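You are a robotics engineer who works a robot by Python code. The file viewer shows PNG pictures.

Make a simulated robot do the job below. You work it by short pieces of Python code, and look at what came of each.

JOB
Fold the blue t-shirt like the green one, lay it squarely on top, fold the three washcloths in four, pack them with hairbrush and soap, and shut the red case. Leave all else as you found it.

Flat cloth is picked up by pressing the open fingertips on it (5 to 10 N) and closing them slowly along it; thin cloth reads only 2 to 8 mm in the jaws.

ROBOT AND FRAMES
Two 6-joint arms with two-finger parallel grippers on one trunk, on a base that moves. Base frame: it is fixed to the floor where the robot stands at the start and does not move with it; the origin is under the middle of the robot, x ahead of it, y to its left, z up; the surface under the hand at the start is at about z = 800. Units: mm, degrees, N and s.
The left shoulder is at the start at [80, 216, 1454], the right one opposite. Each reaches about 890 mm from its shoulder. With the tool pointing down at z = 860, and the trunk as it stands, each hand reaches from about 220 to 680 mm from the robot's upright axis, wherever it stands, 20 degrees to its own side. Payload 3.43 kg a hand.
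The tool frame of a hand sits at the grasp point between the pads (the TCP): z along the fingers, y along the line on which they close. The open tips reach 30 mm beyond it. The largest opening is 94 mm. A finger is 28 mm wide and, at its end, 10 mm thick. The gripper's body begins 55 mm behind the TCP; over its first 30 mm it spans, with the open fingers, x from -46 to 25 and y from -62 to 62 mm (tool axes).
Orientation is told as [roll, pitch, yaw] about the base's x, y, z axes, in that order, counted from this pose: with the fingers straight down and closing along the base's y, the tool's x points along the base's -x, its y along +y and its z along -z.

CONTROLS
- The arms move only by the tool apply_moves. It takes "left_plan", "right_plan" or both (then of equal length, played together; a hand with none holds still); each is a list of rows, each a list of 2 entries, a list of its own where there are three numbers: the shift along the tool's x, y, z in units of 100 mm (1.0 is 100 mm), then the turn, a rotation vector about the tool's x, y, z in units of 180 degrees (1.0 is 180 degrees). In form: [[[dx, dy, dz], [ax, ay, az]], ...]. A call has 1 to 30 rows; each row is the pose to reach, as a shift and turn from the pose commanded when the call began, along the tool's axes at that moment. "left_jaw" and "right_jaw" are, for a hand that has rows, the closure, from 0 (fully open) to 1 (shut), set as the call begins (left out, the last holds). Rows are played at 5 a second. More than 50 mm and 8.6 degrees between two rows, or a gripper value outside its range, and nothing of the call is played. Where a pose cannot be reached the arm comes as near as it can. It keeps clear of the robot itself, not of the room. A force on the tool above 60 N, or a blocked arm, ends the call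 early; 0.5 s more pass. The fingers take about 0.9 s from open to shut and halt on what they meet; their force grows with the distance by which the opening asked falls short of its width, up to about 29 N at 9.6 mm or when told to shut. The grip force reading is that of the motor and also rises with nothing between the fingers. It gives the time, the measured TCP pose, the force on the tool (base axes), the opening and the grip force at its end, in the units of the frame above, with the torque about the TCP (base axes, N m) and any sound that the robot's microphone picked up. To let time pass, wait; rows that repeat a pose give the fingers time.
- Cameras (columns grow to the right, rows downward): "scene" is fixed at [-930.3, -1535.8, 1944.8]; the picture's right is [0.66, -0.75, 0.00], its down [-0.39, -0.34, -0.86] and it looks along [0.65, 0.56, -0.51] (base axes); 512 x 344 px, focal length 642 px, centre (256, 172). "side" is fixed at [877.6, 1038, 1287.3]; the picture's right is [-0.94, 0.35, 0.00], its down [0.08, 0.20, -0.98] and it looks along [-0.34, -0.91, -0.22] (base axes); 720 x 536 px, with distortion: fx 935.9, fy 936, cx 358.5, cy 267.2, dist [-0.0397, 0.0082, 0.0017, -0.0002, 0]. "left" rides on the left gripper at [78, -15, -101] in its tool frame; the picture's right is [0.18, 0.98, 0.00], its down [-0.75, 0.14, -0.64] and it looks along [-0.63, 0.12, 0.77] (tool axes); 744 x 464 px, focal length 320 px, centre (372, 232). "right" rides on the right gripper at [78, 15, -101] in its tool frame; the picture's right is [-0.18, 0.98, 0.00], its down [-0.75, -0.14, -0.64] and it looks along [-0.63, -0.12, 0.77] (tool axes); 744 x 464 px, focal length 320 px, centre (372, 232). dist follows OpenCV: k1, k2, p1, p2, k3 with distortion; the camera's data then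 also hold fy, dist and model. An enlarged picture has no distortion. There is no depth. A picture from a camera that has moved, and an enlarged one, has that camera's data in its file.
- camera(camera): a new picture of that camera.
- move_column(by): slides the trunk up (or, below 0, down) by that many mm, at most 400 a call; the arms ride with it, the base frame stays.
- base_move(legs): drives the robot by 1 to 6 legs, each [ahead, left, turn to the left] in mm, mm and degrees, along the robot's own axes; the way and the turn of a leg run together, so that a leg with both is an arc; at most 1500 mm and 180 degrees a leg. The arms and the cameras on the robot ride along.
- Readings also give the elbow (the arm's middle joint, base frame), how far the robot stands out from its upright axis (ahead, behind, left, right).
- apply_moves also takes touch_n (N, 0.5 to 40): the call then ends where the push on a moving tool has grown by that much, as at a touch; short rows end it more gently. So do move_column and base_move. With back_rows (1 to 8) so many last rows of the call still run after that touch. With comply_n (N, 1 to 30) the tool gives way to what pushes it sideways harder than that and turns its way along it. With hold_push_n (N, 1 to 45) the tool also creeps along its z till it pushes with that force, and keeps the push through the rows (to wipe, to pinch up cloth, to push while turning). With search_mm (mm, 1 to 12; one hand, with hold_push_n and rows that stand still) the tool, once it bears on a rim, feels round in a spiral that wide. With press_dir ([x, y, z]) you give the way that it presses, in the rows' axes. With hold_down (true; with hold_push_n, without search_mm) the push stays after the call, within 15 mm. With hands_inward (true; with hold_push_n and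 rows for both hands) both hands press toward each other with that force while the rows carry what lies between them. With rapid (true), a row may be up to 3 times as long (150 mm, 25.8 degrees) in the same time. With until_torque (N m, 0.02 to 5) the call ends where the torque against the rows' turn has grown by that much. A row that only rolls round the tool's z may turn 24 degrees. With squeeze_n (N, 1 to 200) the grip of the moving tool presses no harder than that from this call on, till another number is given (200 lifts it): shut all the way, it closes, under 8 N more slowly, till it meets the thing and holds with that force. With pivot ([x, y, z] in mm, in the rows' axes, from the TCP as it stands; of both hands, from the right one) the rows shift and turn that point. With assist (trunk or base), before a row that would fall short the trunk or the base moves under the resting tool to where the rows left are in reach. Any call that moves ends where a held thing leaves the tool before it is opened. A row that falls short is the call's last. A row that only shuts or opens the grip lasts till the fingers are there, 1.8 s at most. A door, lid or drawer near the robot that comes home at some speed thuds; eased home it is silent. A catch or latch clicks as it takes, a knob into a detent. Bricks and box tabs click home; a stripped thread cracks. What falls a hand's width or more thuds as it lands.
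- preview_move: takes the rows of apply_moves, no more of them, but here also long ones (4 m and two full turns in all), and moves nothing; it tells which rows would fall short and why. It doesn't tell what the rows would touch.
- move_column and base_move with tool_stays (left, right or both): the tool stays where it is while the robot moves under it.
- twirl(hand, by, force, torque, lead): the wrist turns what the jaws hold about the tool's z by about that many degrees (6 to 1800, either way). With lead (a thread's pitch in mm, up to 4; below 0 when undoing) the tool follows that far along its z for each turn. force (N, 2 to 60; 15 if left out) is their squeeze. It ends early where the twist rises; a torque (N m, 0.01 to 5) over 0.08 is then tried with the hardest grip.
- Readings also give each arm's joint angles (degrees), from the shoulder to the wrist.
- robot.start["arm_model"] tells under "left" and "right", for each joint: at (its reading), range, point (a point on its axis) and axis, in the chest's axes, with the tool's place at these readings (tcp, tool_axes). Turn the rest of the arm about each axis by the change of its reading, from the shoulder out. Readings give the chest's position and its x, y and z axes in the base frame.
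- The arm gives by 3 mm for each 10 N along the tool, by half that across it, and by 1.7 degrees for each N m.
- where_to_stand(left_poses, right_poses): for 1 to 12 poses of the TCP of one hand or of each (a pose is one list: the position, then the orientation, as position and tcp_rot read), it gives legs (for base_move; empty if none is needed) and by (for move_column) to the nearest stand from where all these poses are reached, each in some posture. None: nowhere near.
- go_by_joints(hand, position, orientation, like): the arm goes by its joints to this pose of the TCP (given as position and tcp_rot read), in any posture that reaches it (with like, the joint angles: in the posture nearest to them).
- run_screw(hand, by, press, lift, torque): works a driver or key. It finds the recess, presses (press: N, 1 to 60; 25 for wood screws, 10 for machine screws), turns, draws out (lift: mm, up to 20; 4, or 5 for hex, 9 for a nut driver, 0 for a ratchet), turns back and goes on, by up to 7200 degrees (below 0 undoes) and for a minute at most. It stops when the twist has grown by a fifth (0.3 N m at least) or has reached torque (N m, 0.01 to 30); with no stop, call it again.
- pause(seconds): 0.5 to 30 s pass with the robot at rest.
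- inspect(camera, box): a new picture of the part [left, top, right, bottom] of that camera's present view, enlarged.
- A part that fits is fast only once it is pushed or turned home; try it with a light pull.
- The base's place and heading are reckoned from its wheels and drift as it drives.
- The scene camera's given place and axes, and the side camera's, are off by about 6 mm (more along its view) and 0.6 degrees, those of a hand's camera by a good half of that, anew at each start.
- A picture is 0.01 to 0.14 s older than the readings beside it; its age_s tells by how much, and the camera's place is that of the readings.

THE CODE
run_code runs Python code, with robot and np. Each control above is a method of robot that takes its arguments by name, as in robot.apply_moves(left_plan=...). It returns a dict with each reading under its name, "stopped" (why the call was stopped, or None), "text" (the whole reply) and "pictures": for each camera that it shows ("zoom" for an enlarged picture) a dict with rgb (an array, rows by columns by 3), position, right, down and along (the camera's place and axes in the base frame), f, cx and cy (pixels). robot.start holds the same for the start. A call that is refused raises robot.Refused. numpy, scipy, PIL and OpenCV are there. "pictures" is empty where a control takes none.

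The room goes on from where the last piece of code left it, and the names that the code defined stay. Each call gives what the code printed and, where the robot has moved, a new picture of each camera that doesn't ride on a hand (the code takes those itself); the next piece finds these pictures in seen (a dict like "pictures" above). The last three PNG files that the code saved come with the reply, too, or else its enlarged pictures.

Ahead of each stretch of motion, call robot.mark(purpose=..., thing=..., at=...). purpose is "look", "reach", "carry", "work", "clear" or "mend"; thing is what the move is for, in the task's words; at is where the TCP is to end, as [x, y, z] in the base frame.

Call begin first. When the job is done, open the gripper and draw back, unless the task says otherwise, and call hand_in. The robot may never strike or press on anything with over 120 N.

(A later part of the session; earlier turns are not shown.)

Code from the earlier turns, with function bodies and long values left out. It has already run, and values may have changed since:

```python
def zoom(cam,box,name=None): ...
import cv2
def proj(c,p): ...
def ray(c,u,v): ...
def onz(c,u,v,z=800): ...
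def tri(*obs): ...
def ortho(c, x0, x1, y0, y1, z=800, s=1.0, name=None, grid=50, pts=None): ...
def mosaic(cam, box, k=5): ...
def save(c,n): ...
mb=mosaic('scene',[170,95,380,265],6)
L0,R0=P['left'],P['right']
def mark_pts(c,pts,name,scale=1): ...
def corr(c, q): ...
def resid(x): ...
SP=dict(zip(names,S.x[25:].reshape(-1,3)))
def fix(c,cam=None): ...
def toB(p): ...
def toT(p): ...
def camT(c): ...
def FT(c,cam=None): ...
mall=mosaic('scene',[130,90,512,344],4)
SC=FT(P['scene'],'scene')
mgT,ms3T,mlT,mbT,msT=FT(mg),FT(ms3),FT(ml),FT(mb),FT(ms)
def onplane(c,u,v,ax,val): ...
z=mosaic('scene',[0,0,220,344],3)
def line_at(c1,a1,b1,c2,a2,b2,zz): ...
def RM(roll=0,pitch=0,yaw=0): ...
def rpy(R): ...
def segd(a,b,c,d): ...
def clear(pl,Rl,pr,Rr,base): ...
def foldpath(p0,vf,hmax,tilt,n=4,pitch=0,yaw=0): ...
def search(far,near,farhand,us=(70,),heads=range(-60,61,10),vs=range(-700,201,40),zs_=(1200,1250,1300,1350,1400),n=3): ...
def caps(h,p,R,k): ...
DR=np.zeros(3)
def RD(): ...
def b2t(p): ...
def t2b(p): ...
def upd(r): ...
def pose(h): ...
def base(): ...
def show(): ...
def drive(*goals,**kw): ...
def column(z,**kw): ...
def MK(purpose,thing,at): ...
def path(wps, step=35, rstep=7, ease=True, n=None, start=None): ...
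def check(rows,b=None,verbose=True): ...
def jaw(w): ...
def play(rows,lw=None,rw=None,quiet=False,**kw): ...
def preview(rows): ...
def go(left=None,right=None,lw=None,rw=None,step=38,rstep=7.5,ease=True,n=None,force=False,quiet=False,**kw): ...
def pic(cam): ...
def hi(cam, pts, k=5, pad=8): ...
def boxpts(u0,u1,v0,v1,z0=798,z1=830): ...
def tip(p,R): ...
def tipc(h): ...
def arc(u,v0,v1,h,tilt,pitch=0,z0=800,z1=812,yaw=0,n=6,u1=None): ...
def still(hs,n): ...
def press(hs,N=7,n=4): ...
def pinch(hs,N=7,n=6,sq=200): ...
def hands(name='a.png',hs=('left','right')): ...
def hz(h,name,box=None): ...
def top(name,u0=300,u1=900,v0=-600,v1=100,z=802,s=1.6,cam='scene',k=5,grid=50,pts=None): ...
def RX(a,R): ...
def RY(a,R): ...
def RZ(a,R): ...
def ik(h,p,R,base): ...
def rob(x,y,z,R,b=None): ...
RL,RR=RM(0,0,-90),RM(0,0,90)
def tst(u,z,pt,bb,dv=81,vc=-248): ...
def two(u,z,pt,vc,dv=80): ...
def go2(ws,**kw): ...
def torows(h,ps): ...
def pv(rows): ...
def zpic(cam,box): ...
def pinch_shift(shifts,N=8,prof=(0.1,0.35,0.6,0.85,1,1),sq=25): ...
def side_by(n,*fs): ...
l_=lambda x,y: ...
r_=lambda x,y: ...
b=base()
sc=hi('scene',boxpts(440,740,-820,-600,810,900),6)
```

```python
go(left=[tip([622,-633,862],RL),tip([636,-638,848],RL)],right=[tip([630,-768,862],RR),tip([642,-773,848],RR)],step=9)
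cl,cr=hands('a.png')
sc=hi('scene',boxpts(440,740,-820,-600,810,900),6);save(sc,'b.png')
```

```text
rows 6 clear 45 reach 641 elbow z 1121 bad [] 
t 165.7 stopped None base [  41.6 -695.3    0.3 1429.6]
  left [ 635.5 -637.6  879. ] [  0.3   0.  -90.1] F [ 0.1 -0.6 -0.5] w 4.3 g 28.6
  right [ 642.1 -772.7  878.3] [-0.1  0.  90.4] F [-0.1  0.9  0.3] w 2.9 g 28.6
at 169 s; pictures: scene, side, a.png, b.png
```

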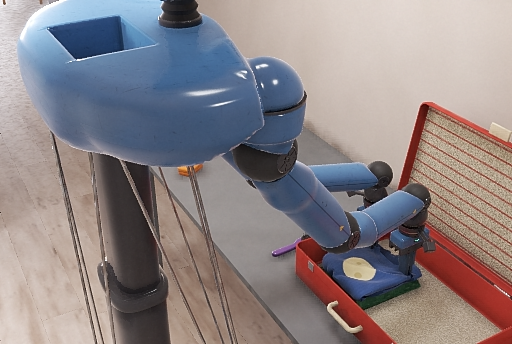

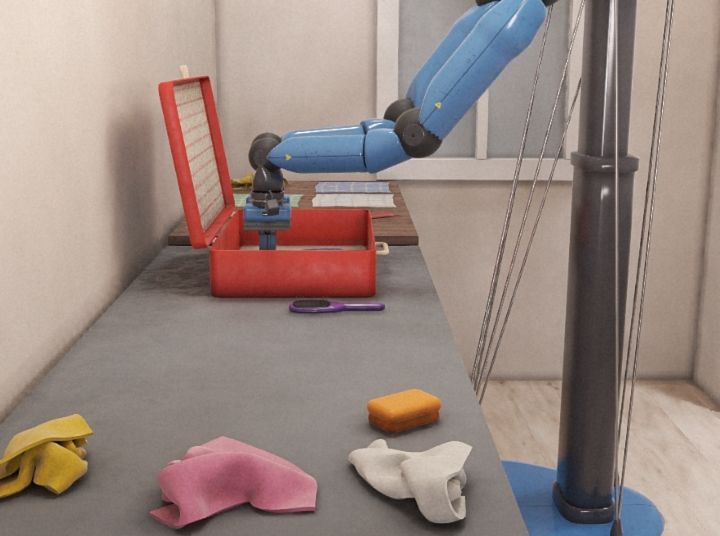

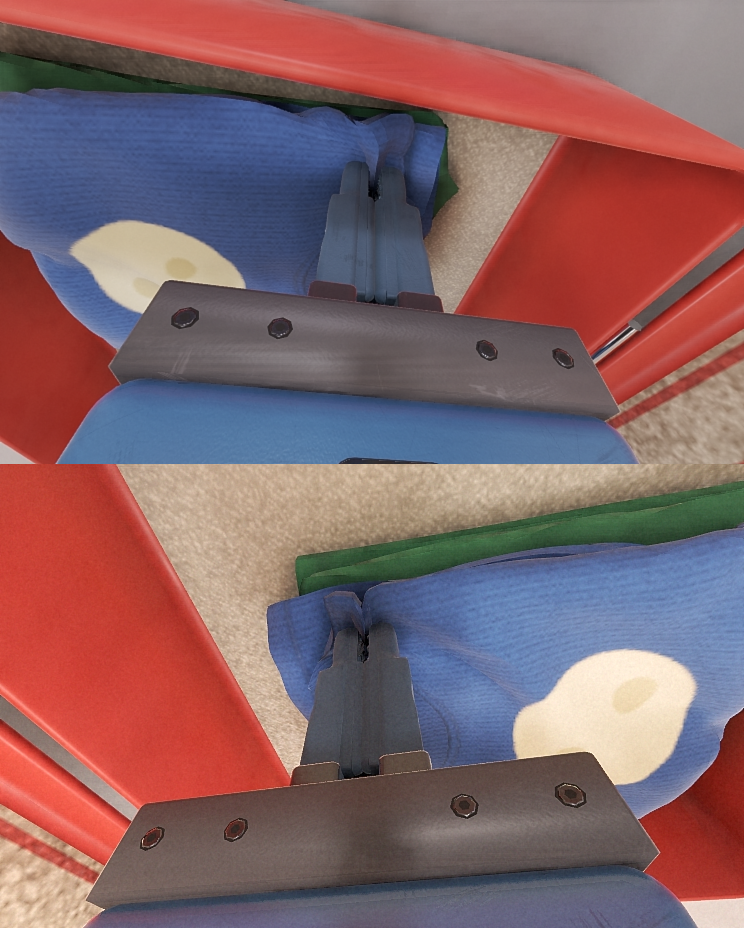

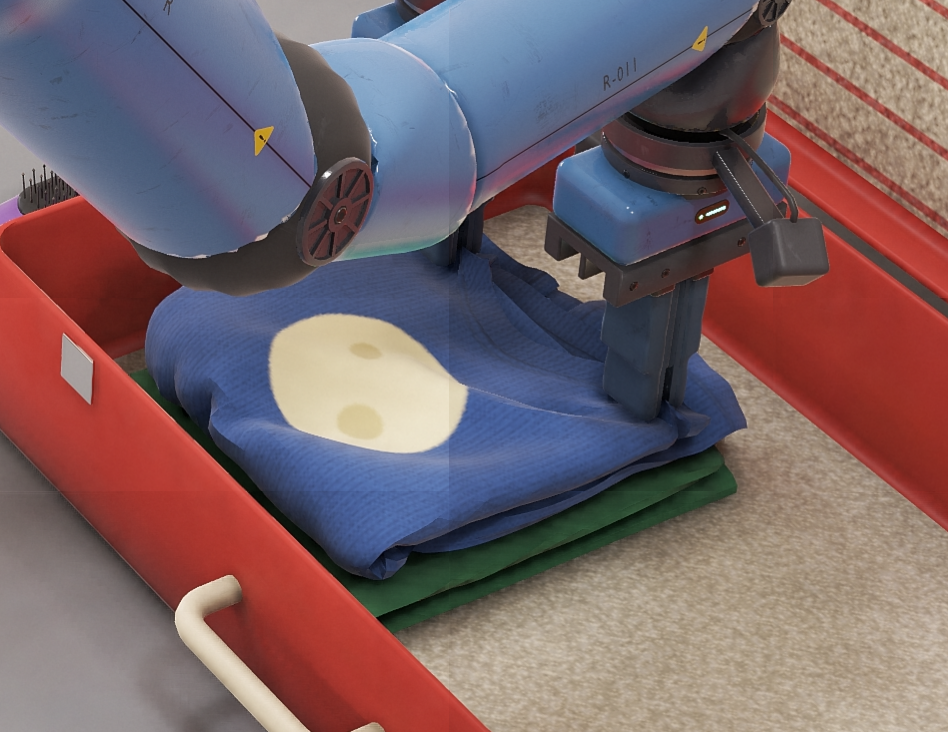

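```python
MK('clear','blue t-shirt',[520,-620,1000])
go(left=[tip([638,-638,845],RL),tip([642,-638,850],RL),tip([636,-636,900],RY(-5,RL)),tip([540,-622,985],RY(-22,RL))],right=[tip([644,-773,845],RR),tip([648,-773,850],RR),tip([642,-775,900],RY(-5,RR)),tip([540,-792,985],RY(-22,RR))],lw=34,rw=34,step=14)
cl,cr=pic('left'),pic('right')
sc=hi('scene',boxpts(440,740,-820,-600,810,900),6);save(sc,'b.png')
ortho(cl,400,760,-850,-560,838,2.0,'t1.png',50);ortho(cr,400,760,-850,-560,838,2.0,'t2.png',50)
side_by('c.png','t1.png','t2.png');save(sc,'b.png');hands('a.png');
```

```text
rows 16 clear 45 reach 645 elbow z 1070 bad [] 
t 172.9 stopped None base [  41.5 -695.4    0.3 1429.6]
  left [ 528.8 -622.6 1012.3] [ 22.2   0.1 -90.1] F [ 0.5  0.2 -2.1] w 34.4 g 0.1
  right [ 529.4 -792.3 1012.9] [-21.5   0.   90. ] F [ 2.2 -0.5 -0.3] w 33.9 g 0.0
at 173 s; pictures: scene, side, c.png, b.png, a.png
```

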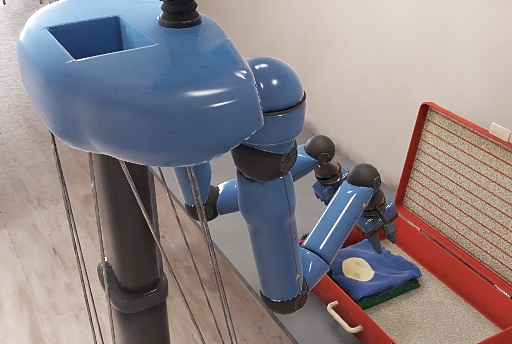

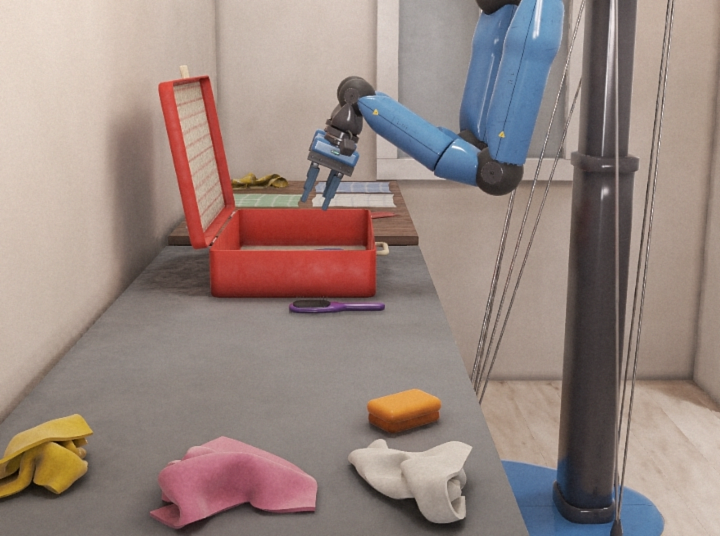

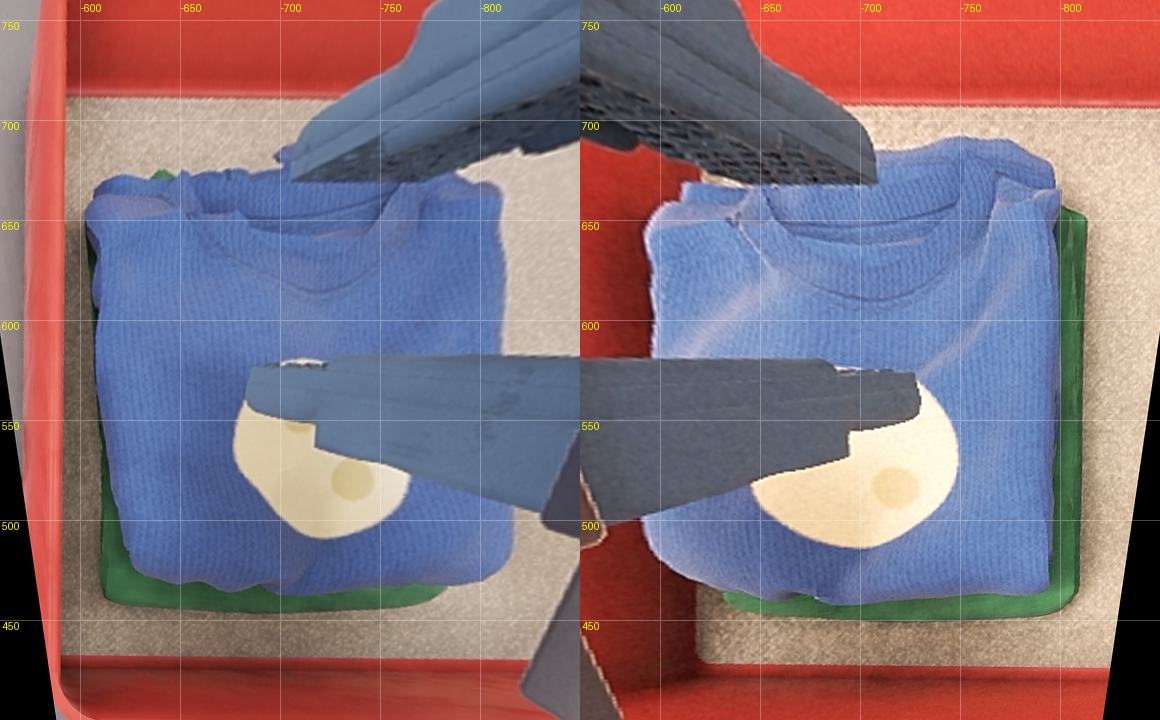

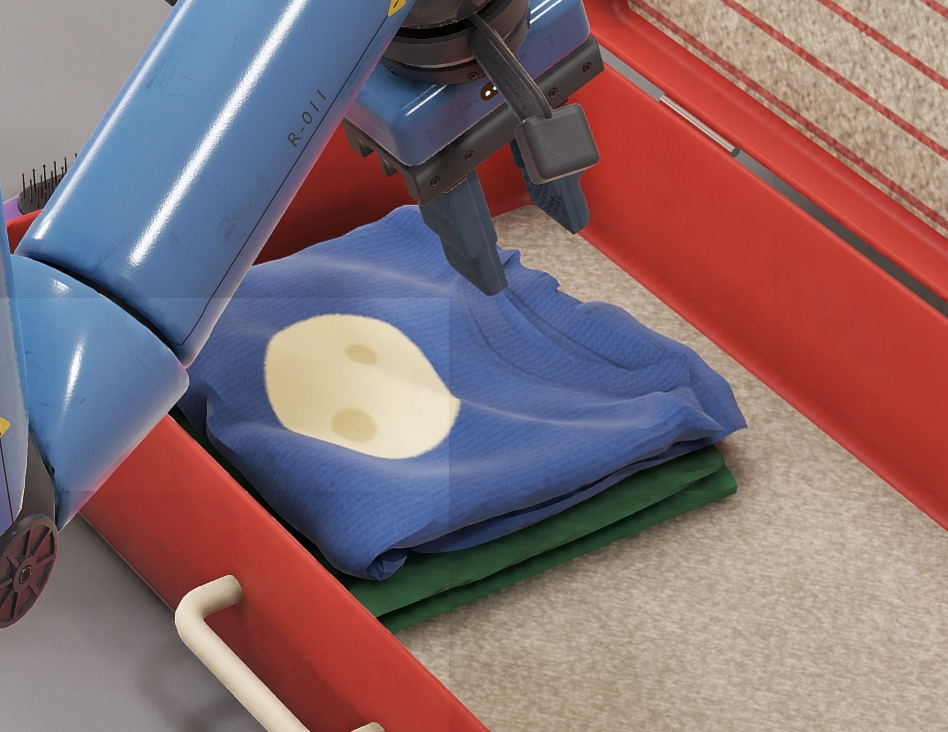

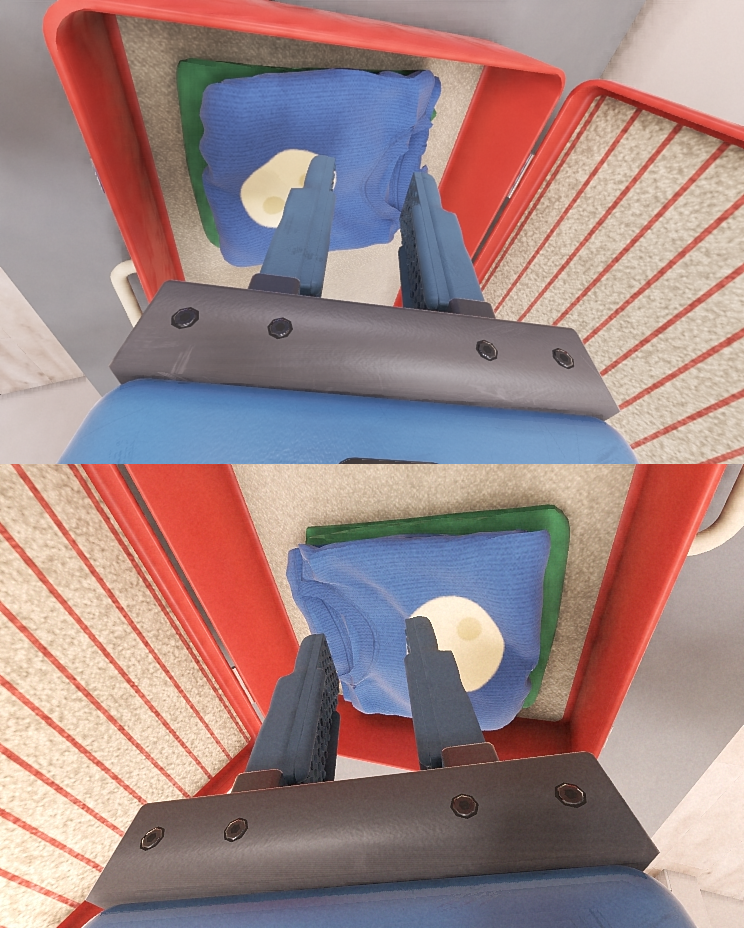

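```python
print('leg foot',onz(FT(z,'scene') if False else SC,163,298,0).round(), onz(SC,156,298,0).round())
print('table corner',onz(camT(fix(L0)),742,106,798).round())
m0=FT(mall)
pts=boxpts(330,900,120,420,800,870)
uv=proj(m0,np.array(pts));print(uv.min(0),uv.max(0))
s1=hi('side',boxpts(330,520,150,400,800,860),5,4);save(s1,'a.png')
s2=hi('side',boxpts(530,760,130,360,800,860),5,4);save(s2,'b.png')
s3=hi('scene',boxpts(780,900,180,380,800,870),6,4);save(cv2.resize(s3['rgb'],None,fx=2.5,fy=2.5,interpolation=cv2.INTER_CUBIC),'c.png')
```

```text
leg foot [342. 388.   0.] [314. 403.   0.]
table corner [286. 431. 798.]
[34.04076277  9.12437264] [699.85950092 325.37258723]
at 173 s; pictures: a.png, b.png, c.png
```

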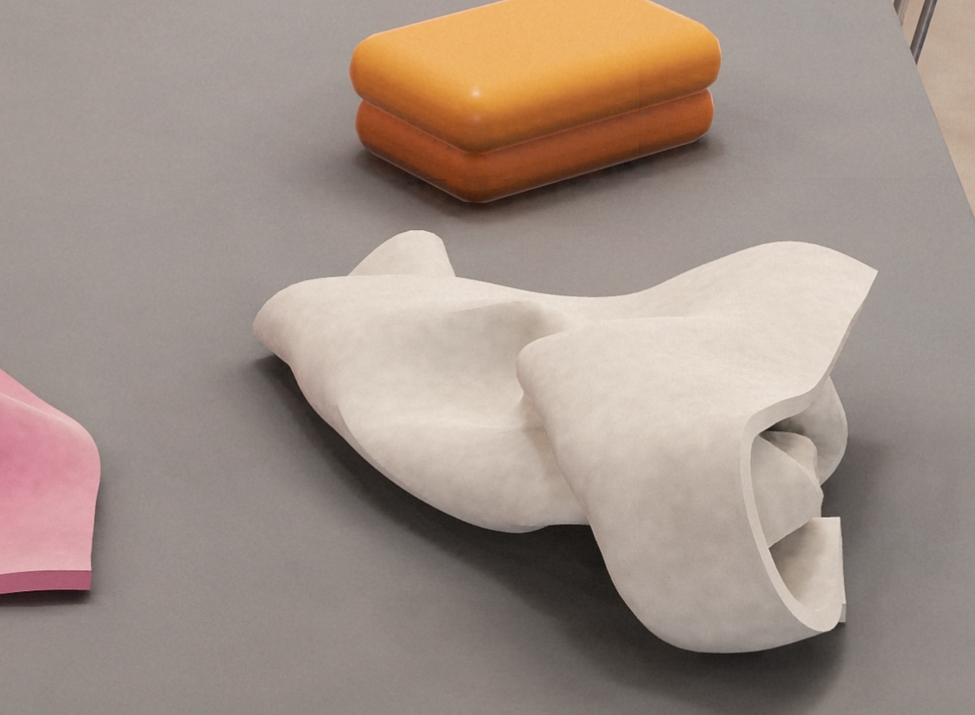

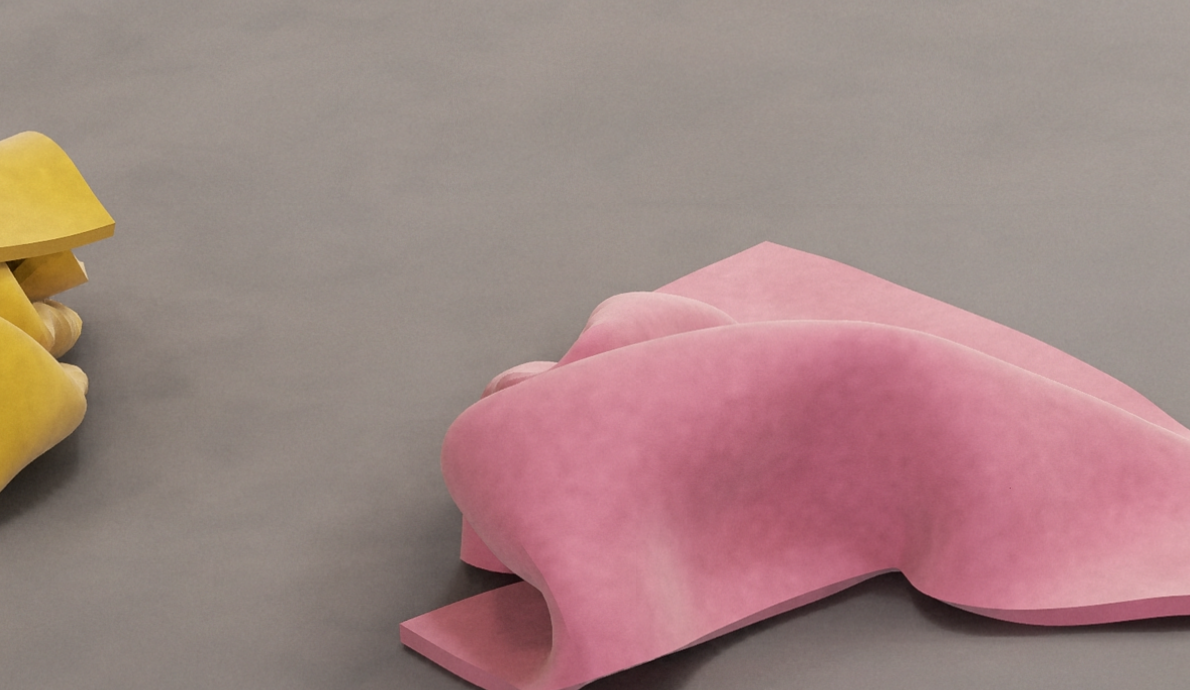

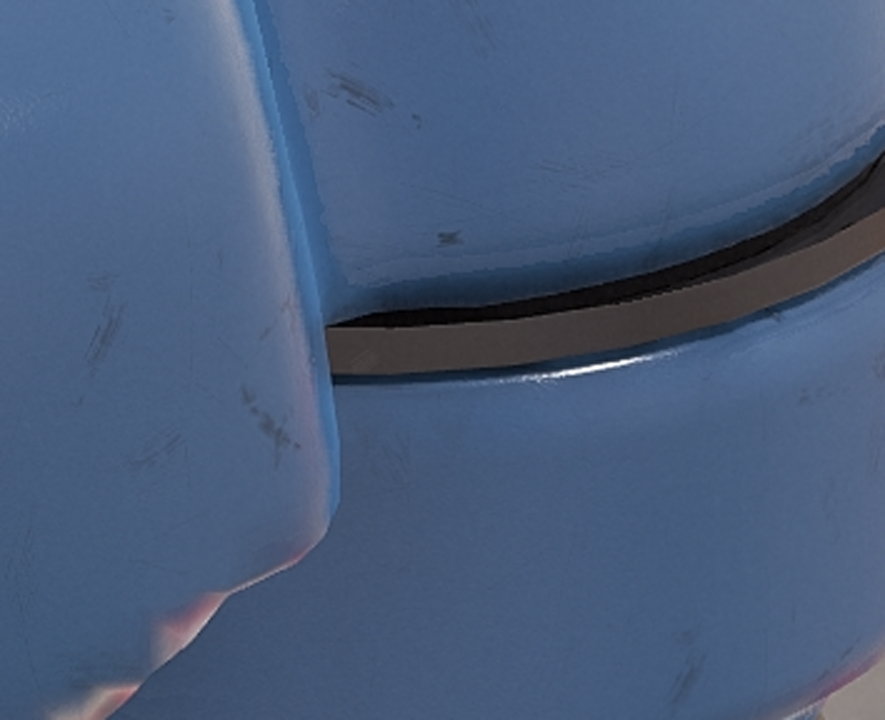

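```python
L0T=FT(L0)
print('pink A',toT(SP['pink']).round(),'B',onz(msT,820,332,803).round(),'C',onz(msT,388,347,803).round())
print('white top',tri((s1,877,270),(L0T,615,55)),'white 2',tri((s1,840,518),(L0T,655,173)),'white tail',onz(L0T,435,117,805).round())
print('yellow top',tri((msT,238,138),(mbT,562,156)),'y2',tri((msT,222,160),(mbT,588,163)),'y low',onz(mbT,640,226,802).round(),onz(msT,147,295,800).round())
print('soap',[onz(L0T,*q,836).round() for q in((355,77),(421,70))],tri((s1,476,100),(mbT,122,372)))
save(cv2.resize(mb['rgb'][60:250,510:720],None,fx=4.5,fy=4.5,interpolation=cv2.INTER_CUBIC),'a.png')
```

```text
pink A [633. 141. 804.] B [508. 334. 803.] C [686. 347. 803.]
white top (array([327.9, 255. , 838.6]), [1.1, 1.1]) white 2 (array([362.6, 385.3, 840.5]), [10.7, 10.7]) white tail [447. 175. 805.]
yellow top (array([776.8, 227.6, 845.4]), [0.0, 0.0]) y2 (array([789.8, 222.2, 835.5]), [4.7, 4.7]) y low [813. 188. 802.] [802. 293. 800.]
soap [array([447.,  87., 836.]), array([415., 131., 836.])] (array([414.7, 128. , 830.8]), [0.5, 0.5])
at 173 s; pictures: a.png
```

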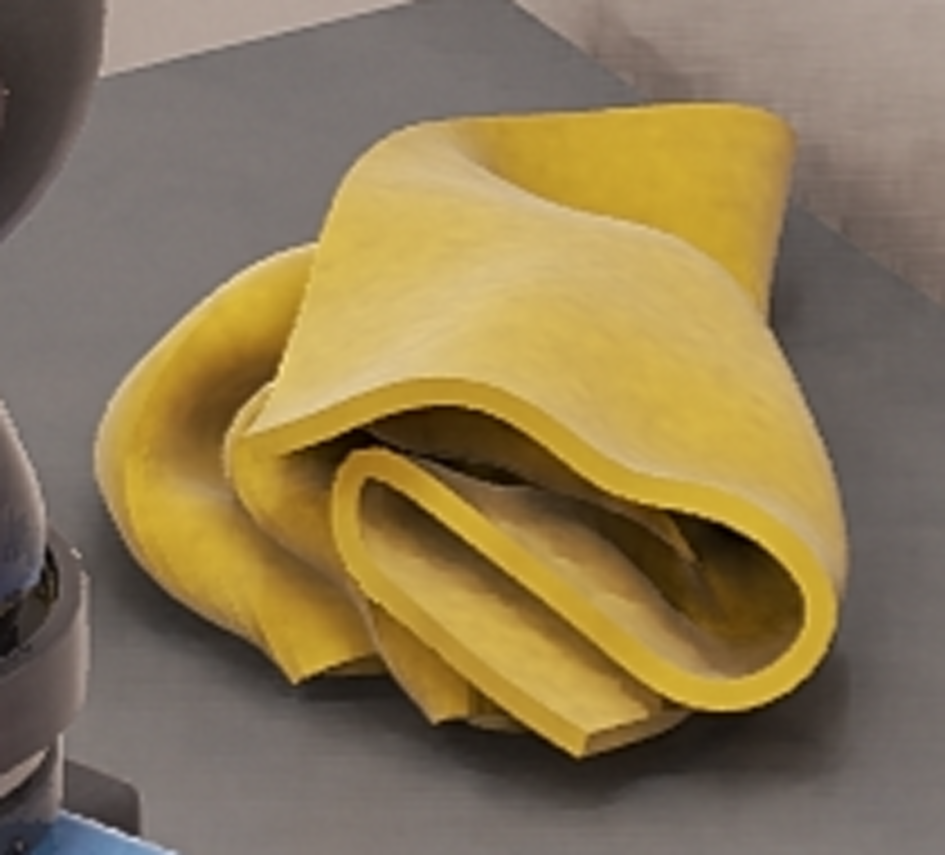

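```python
MK('reach','pink washcloth',[526,135,1012])
drive((40,30,22))
cl,cr=hands('a.png')
ortho(cl,280,920,60,440,802,1.5,'t1.png',50,[(633,141),(508,334),(686,347)]);ortho(cr,280,920,60,440,802,1.5,'t2.png',50,[(633,141),(508,334),(686,347)])
side_by('b.png','t1.png','t2.png');hands('a.png')
tp=tipc('left')+tipc('right')
hs=hi('side',tp,3,14);mark_pts(hs,tp,'c.png')
```

```text
t 177.3 stopped None base [  44.8   19.9   21.9 1429.6]
  left [ 468.2  272.8 1012.2] [ 22.1   0.1 -68.3] F [ 1.2 -0.  -0.7] w 34.4 g 0.0
  right [ 531.7  115.7 1013. ] [-21.5   0.  111.8] F [ 0.8 -0.5 -0.6] w 33.9 g 0.1
at 177 s; pictures: scene, side, b.png, a.png, c.png
```

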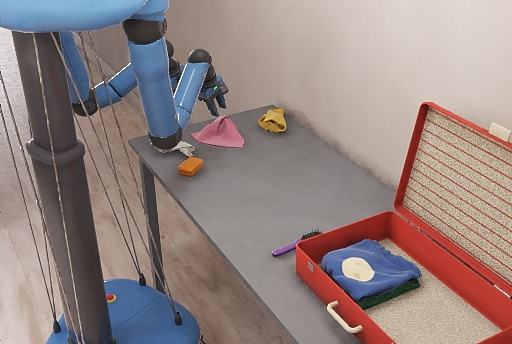

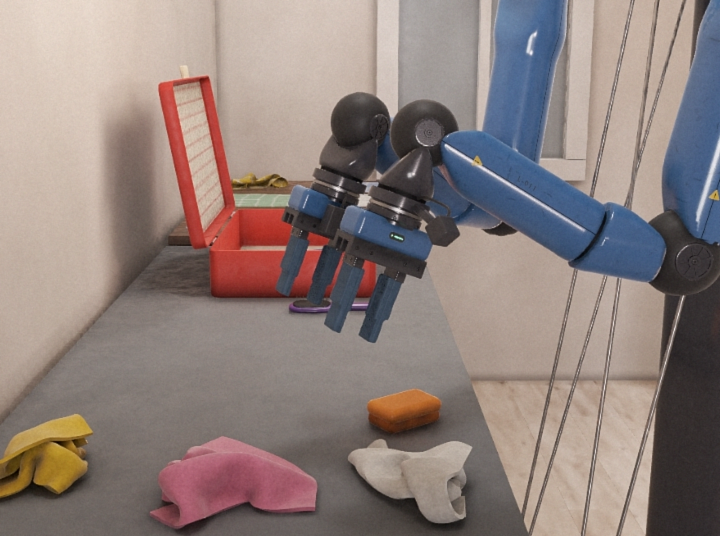

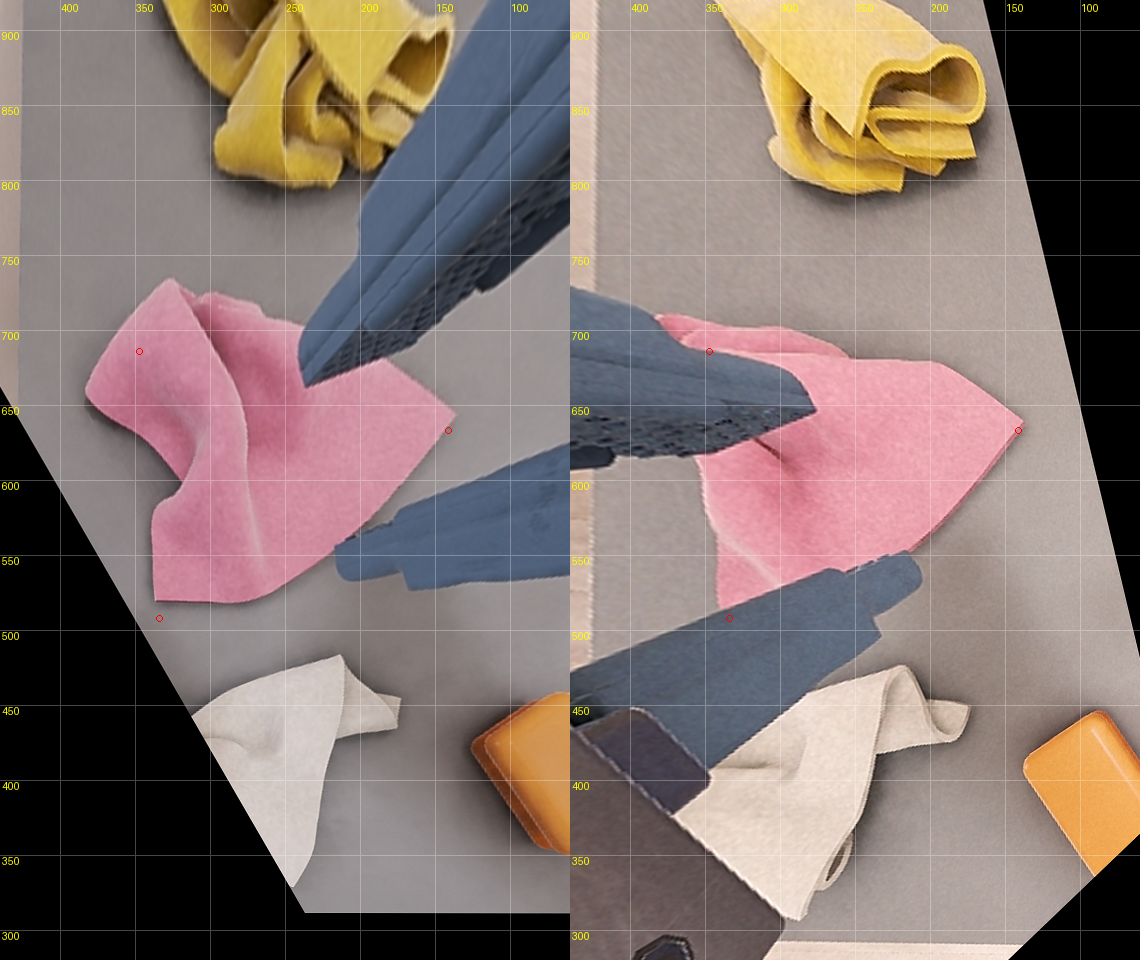

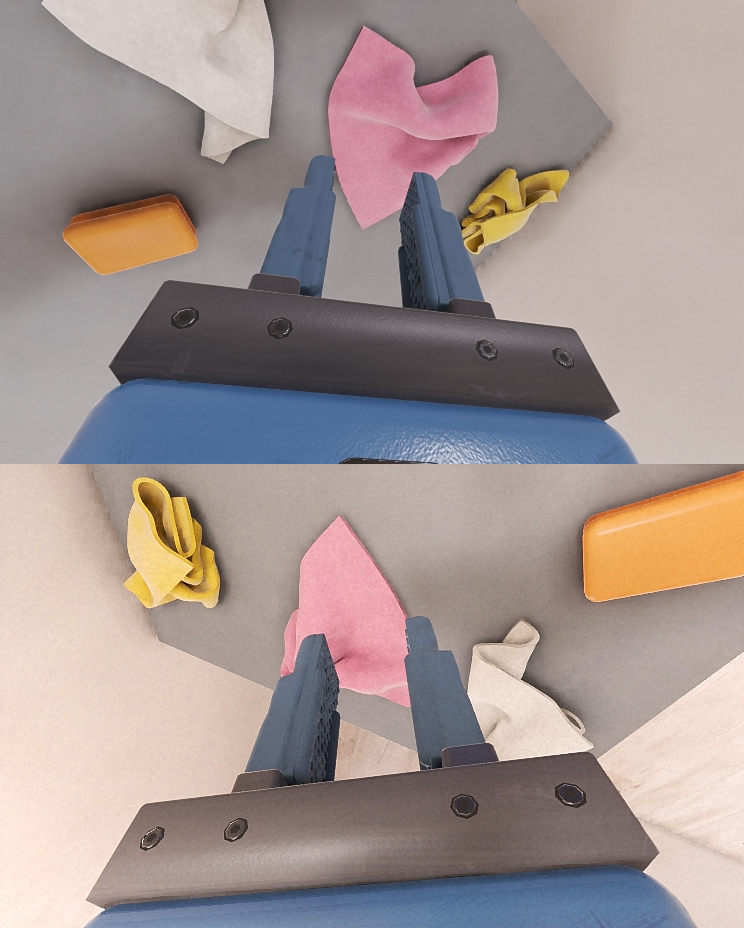

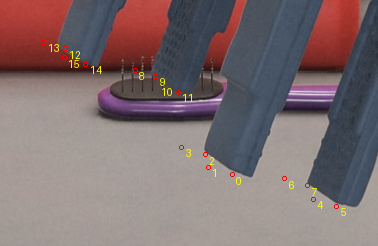

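```python
DR[:]=[-12,0,0]
def gR(h,nang,lean=0):
    # hand closing along direction nang (deg, pointing into the cloth), camera outward, fingers leaning that way by lean
    return RZ(nang,RY(-lean,RL if h=='left' else RR))
MK('reach','pink washcloth',[521,318,832])
go(left=[tip([500,310,900],gR('left',8,10)),tip([520,318,850],gR('left',0,3))],right=[tip([590,140,900],gR('right',38,10)),tip([625,161,850],gR('right',49,3))],lw=46,rw=46,step=35)
cl,cr=hands('a.png')
ortho(cl,450,590,250,390,802,4,'t1.png',20,tipc('left'));ortho(cr,560,700,90,230,802,4,'t2.png',20,tipc('right'));side_by('b.png','t1.png','t2.png');hands('a.png');side_by('b.png','t1.png','t2.png')
```

```text
rows 6 clear 85 reach 626 elbow z 1073 bad [] 
t 179.0 stopped None base [  36.8   19.9   21.9 1429.6]
  left [518.9 317.7 879.7] [  2.9  -0.1 -89.8] F [ 2.   1.2 -0.8] w 46.4 g 0.0
  right [624.4 159.2 879.8] [ -3.1  -0.2 139.2] F [0.1 0.3 1.1] w 45.9 g 0.0
at 179 s; pictures: scene, side, t2.png, a.png, b.png
```

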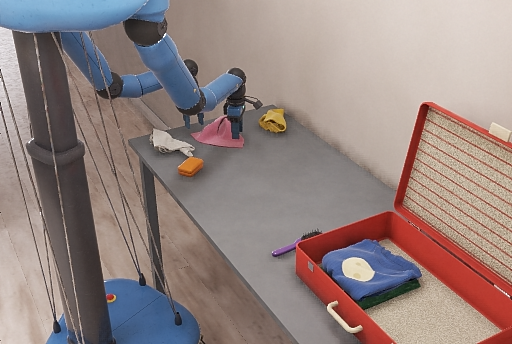

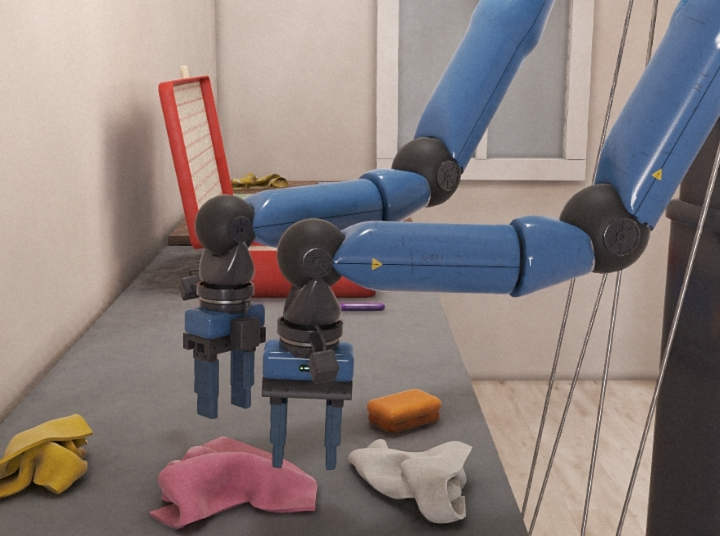

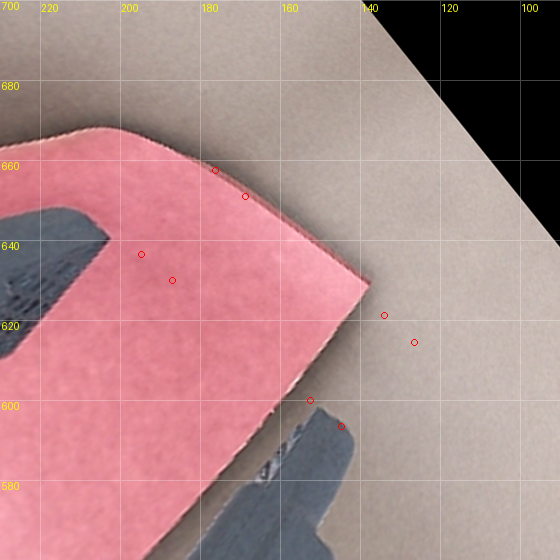

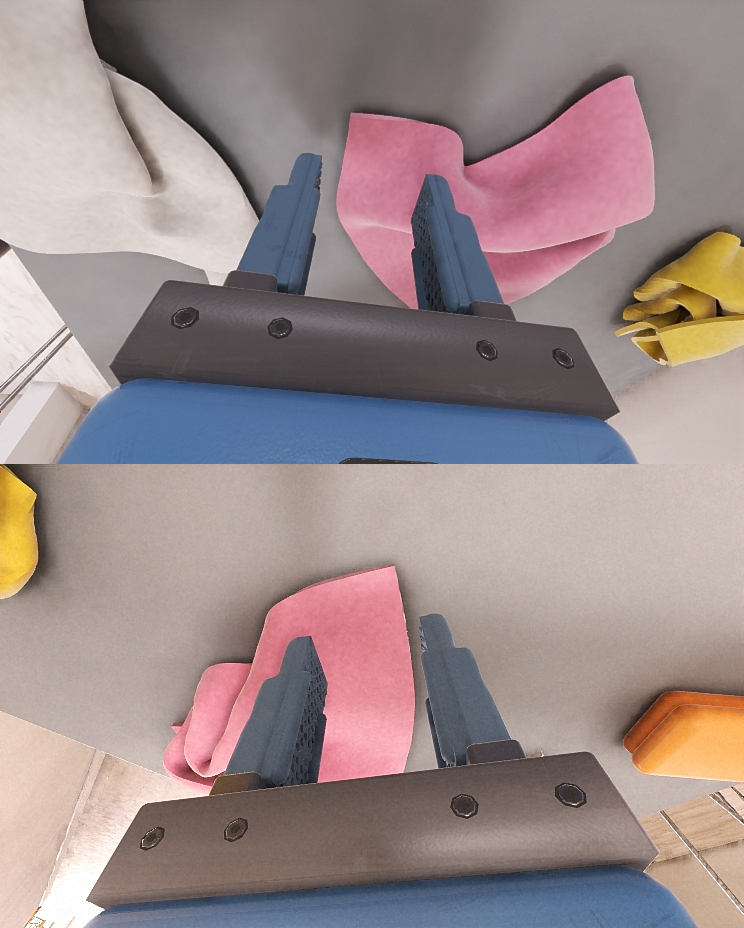

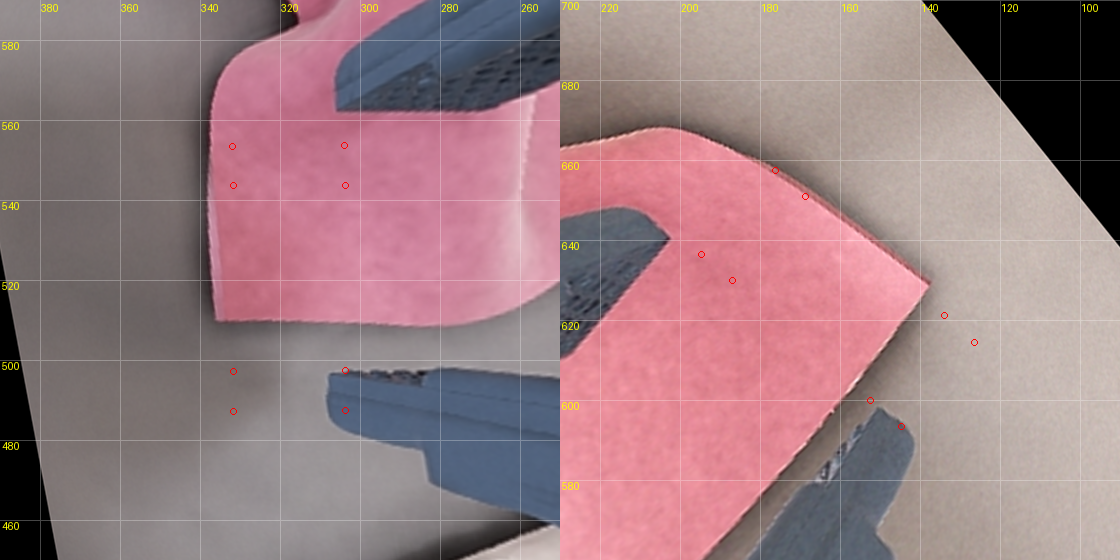

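```python
go(left=[tip([521,318,803],gR('left',0,3))],right=[tip([620,161,803],gR('right',52,3))],step=16,quiet=True)
press(['left','right'],N=7,n=4)
MK('work','pink washcloth',[560,250,1100])
pinch(['left','right'],N=7,sq=25,n=3)
save(np.vstack([hz('left',None),hz('right',None)]),'b.png');hands('a.png');
```

```text
t 181.4 stopped None base [  36.7   19.9   21.9 1429.7]
  left [519.6 317.8 831.8] [  3.3   0.  -90.3] F [-0.1  0.8  6.9] w 46.2 g 0.0
  right [618.7 159.1 831.6] [ -2.9   0.3 141.6] F [0.3 0.9 6.3] w 46.0 g 0.2
t 183.7 stopped None base [  36.8   19.9   21.9 1429.7]
  left [521.5 317.6 833.5] [  3.7   0.5 -90.4] F [ 2.  -0.5  8.9] w 6.3 g 26.0
  right [619.  159.6 833. ] [ -3.2  -0.1 141.9] F [0.1 1.7 6.9] w 5.7 g 25.2
at 184 s; pictures: scene, side, b.png, a.png
```

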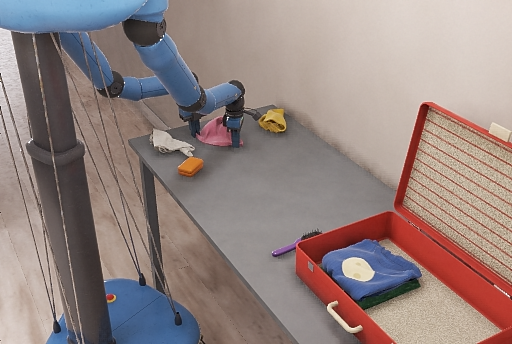

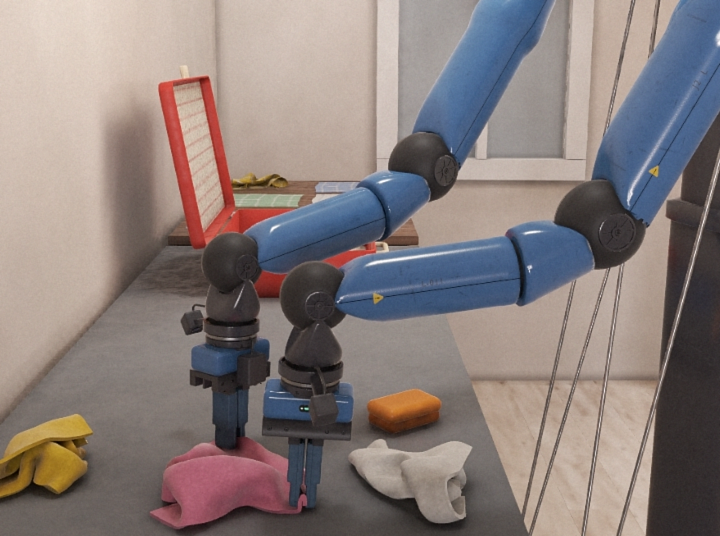

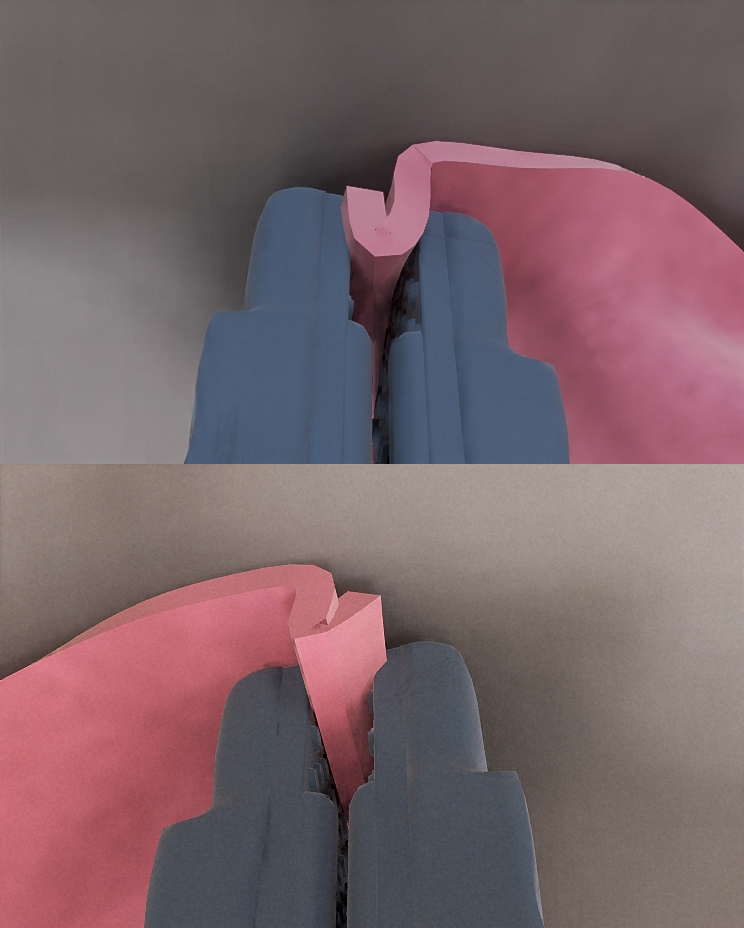

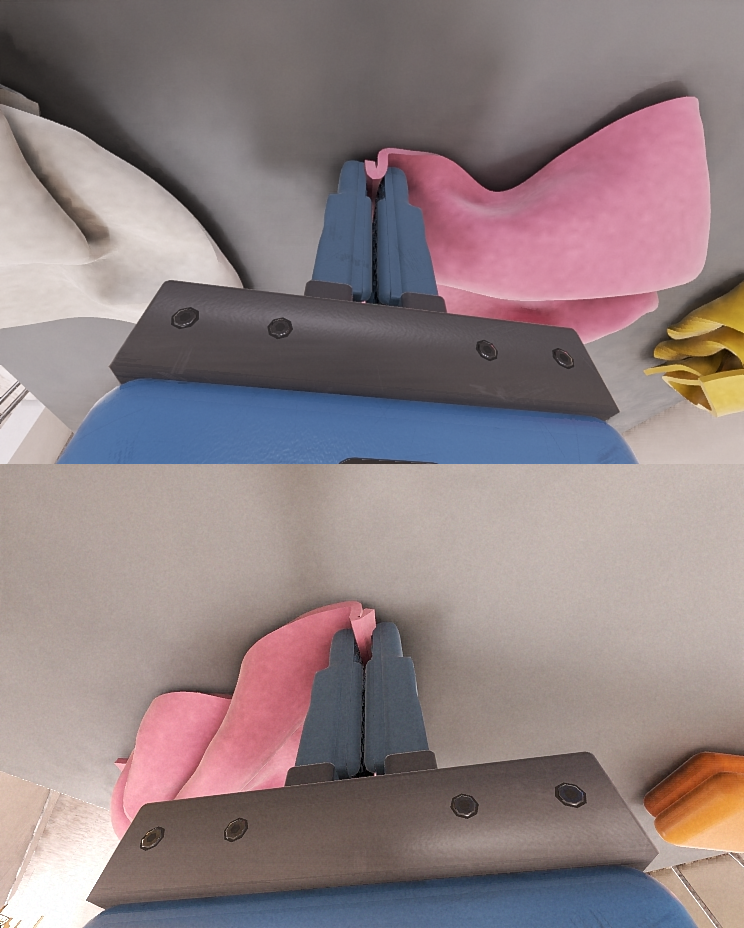

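```python
def twoH(c,z,pt,dv,ang):
    # both hands about centre c=(u,v), facing direction ang
    n=np.array([-np.sin(np.radians(ang)),np.cos(np.radians(ang))])
    return tip([*(np.array(c)+n*dv),z],RZ(ang,RY(pt,RL))),tip([*(np.array(c)-n*dv),z],RZ(ang,RY(pt,RR)))
go(left=[tip([535,322,870],gR('left',15,10)),twoH((578,238),980,-22,98,24)[0],twoH((575,230),1110,-32,100,22)[0]],right=[tip([622,160,870],gR('right',38,10)),twoH((578,238),980,-22,98,24)[1],twoH((575,230),1110,-32,100,22)[1]],step=32,squeeze_n=200,lw=0,rw=0)
hands('a.png')
save(hi('side',boxpts(500,680,100,360,830,1130),2),'b.png')
save(hi('scene',boxpts(520,660,100,360,830,1130),6),'c.png')
```

```text
rows 11 clear 82 reach 636 elbow z 1089 bad [] 
t 186.3 stopped None base [  36.8   19.9   21.9 1429.6]
  left [ 523.7  318.2 1130.4] [ 31.5  -0.1 -67.7] F [-1.1 -1.3 -1.1] w 4.5 g 20.8
  right [ 597.6  133.  1132.1] [-31.7   0.5 112. ] F [-0.4 -0.4 -2.1] w 4.6 g 21.2
at 189 s; pictures: scene, side, a.png, b.png, c.png
```

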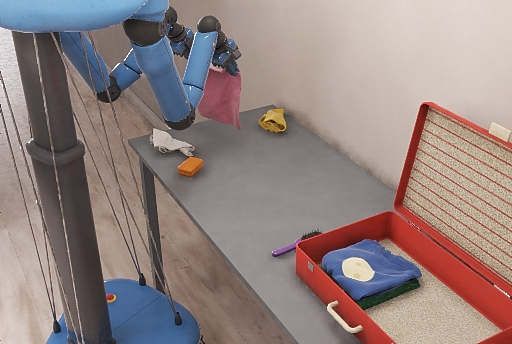

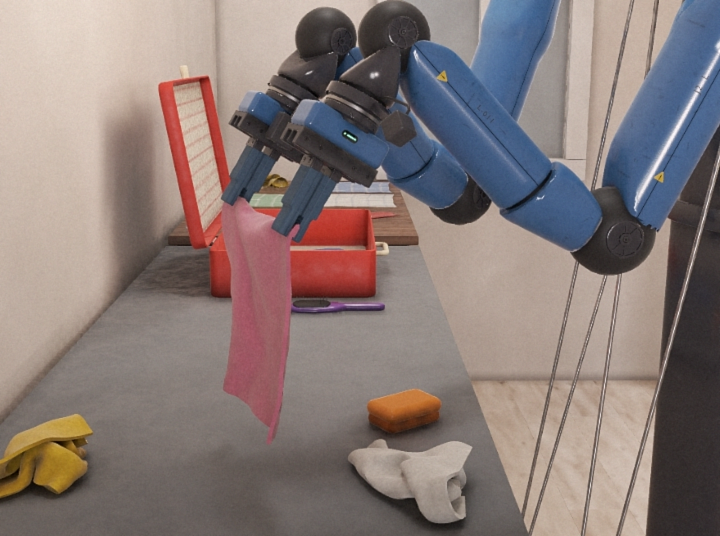

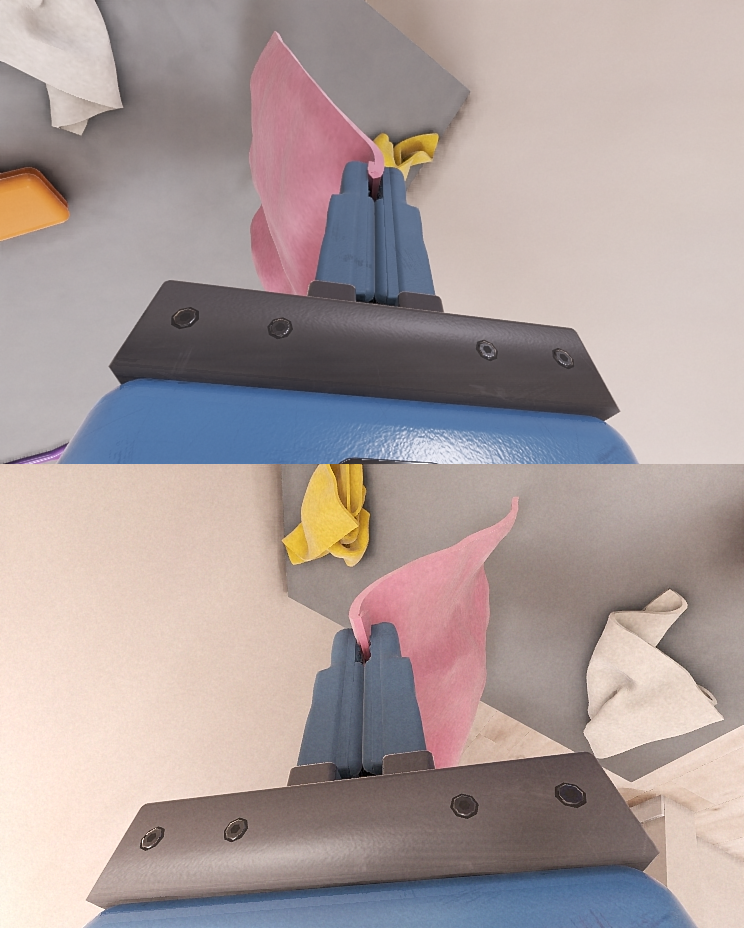

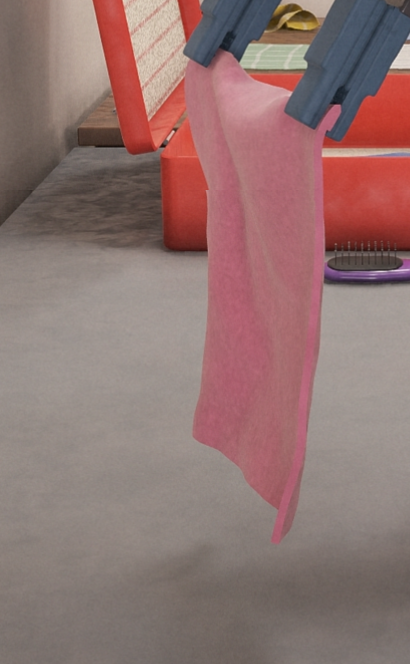

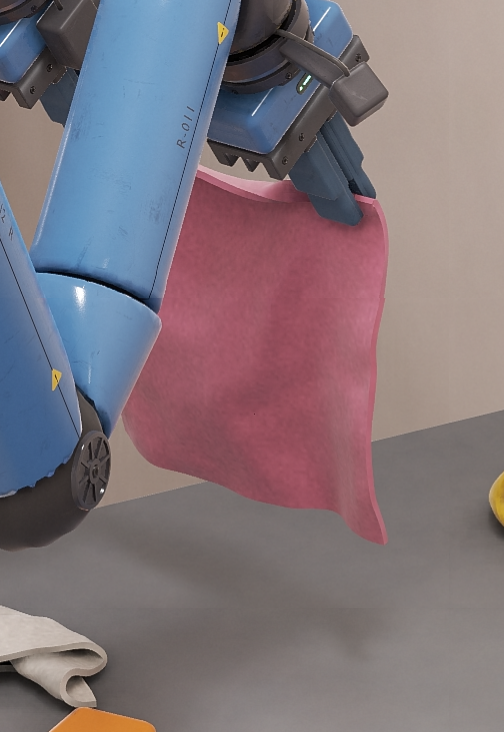

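```python
save(np.vstack([hz('left',None),hz('right',None)]),'b.png')
cl,cr=pic('left'),pic('right');sd=hi('side',boxpts(500,680,100,360,830,1130),2);sc=hi('scene',boxpts(520,660,100,360,830,1130),6)
print(tri((cl,276,32),(sd,277,542)),tri((cr,518,33),(sc,385,543),(sd,193,435)))
print([tip_.round() for tip_ in (pose(h)[0]+30*pose(h)[1][:,2] for h in('left','right'))])
```

```text
(array([557.7, 353.9, 887.5]), [0.7, 0.7]) (array([620.8, 133.5, 874. ]), [16.6, 13.3, 11.4])
[array([ 538.,  324., 1105.]), array([ 612.,  139., 1107.])]
at 189 s; pictures: b.png
```

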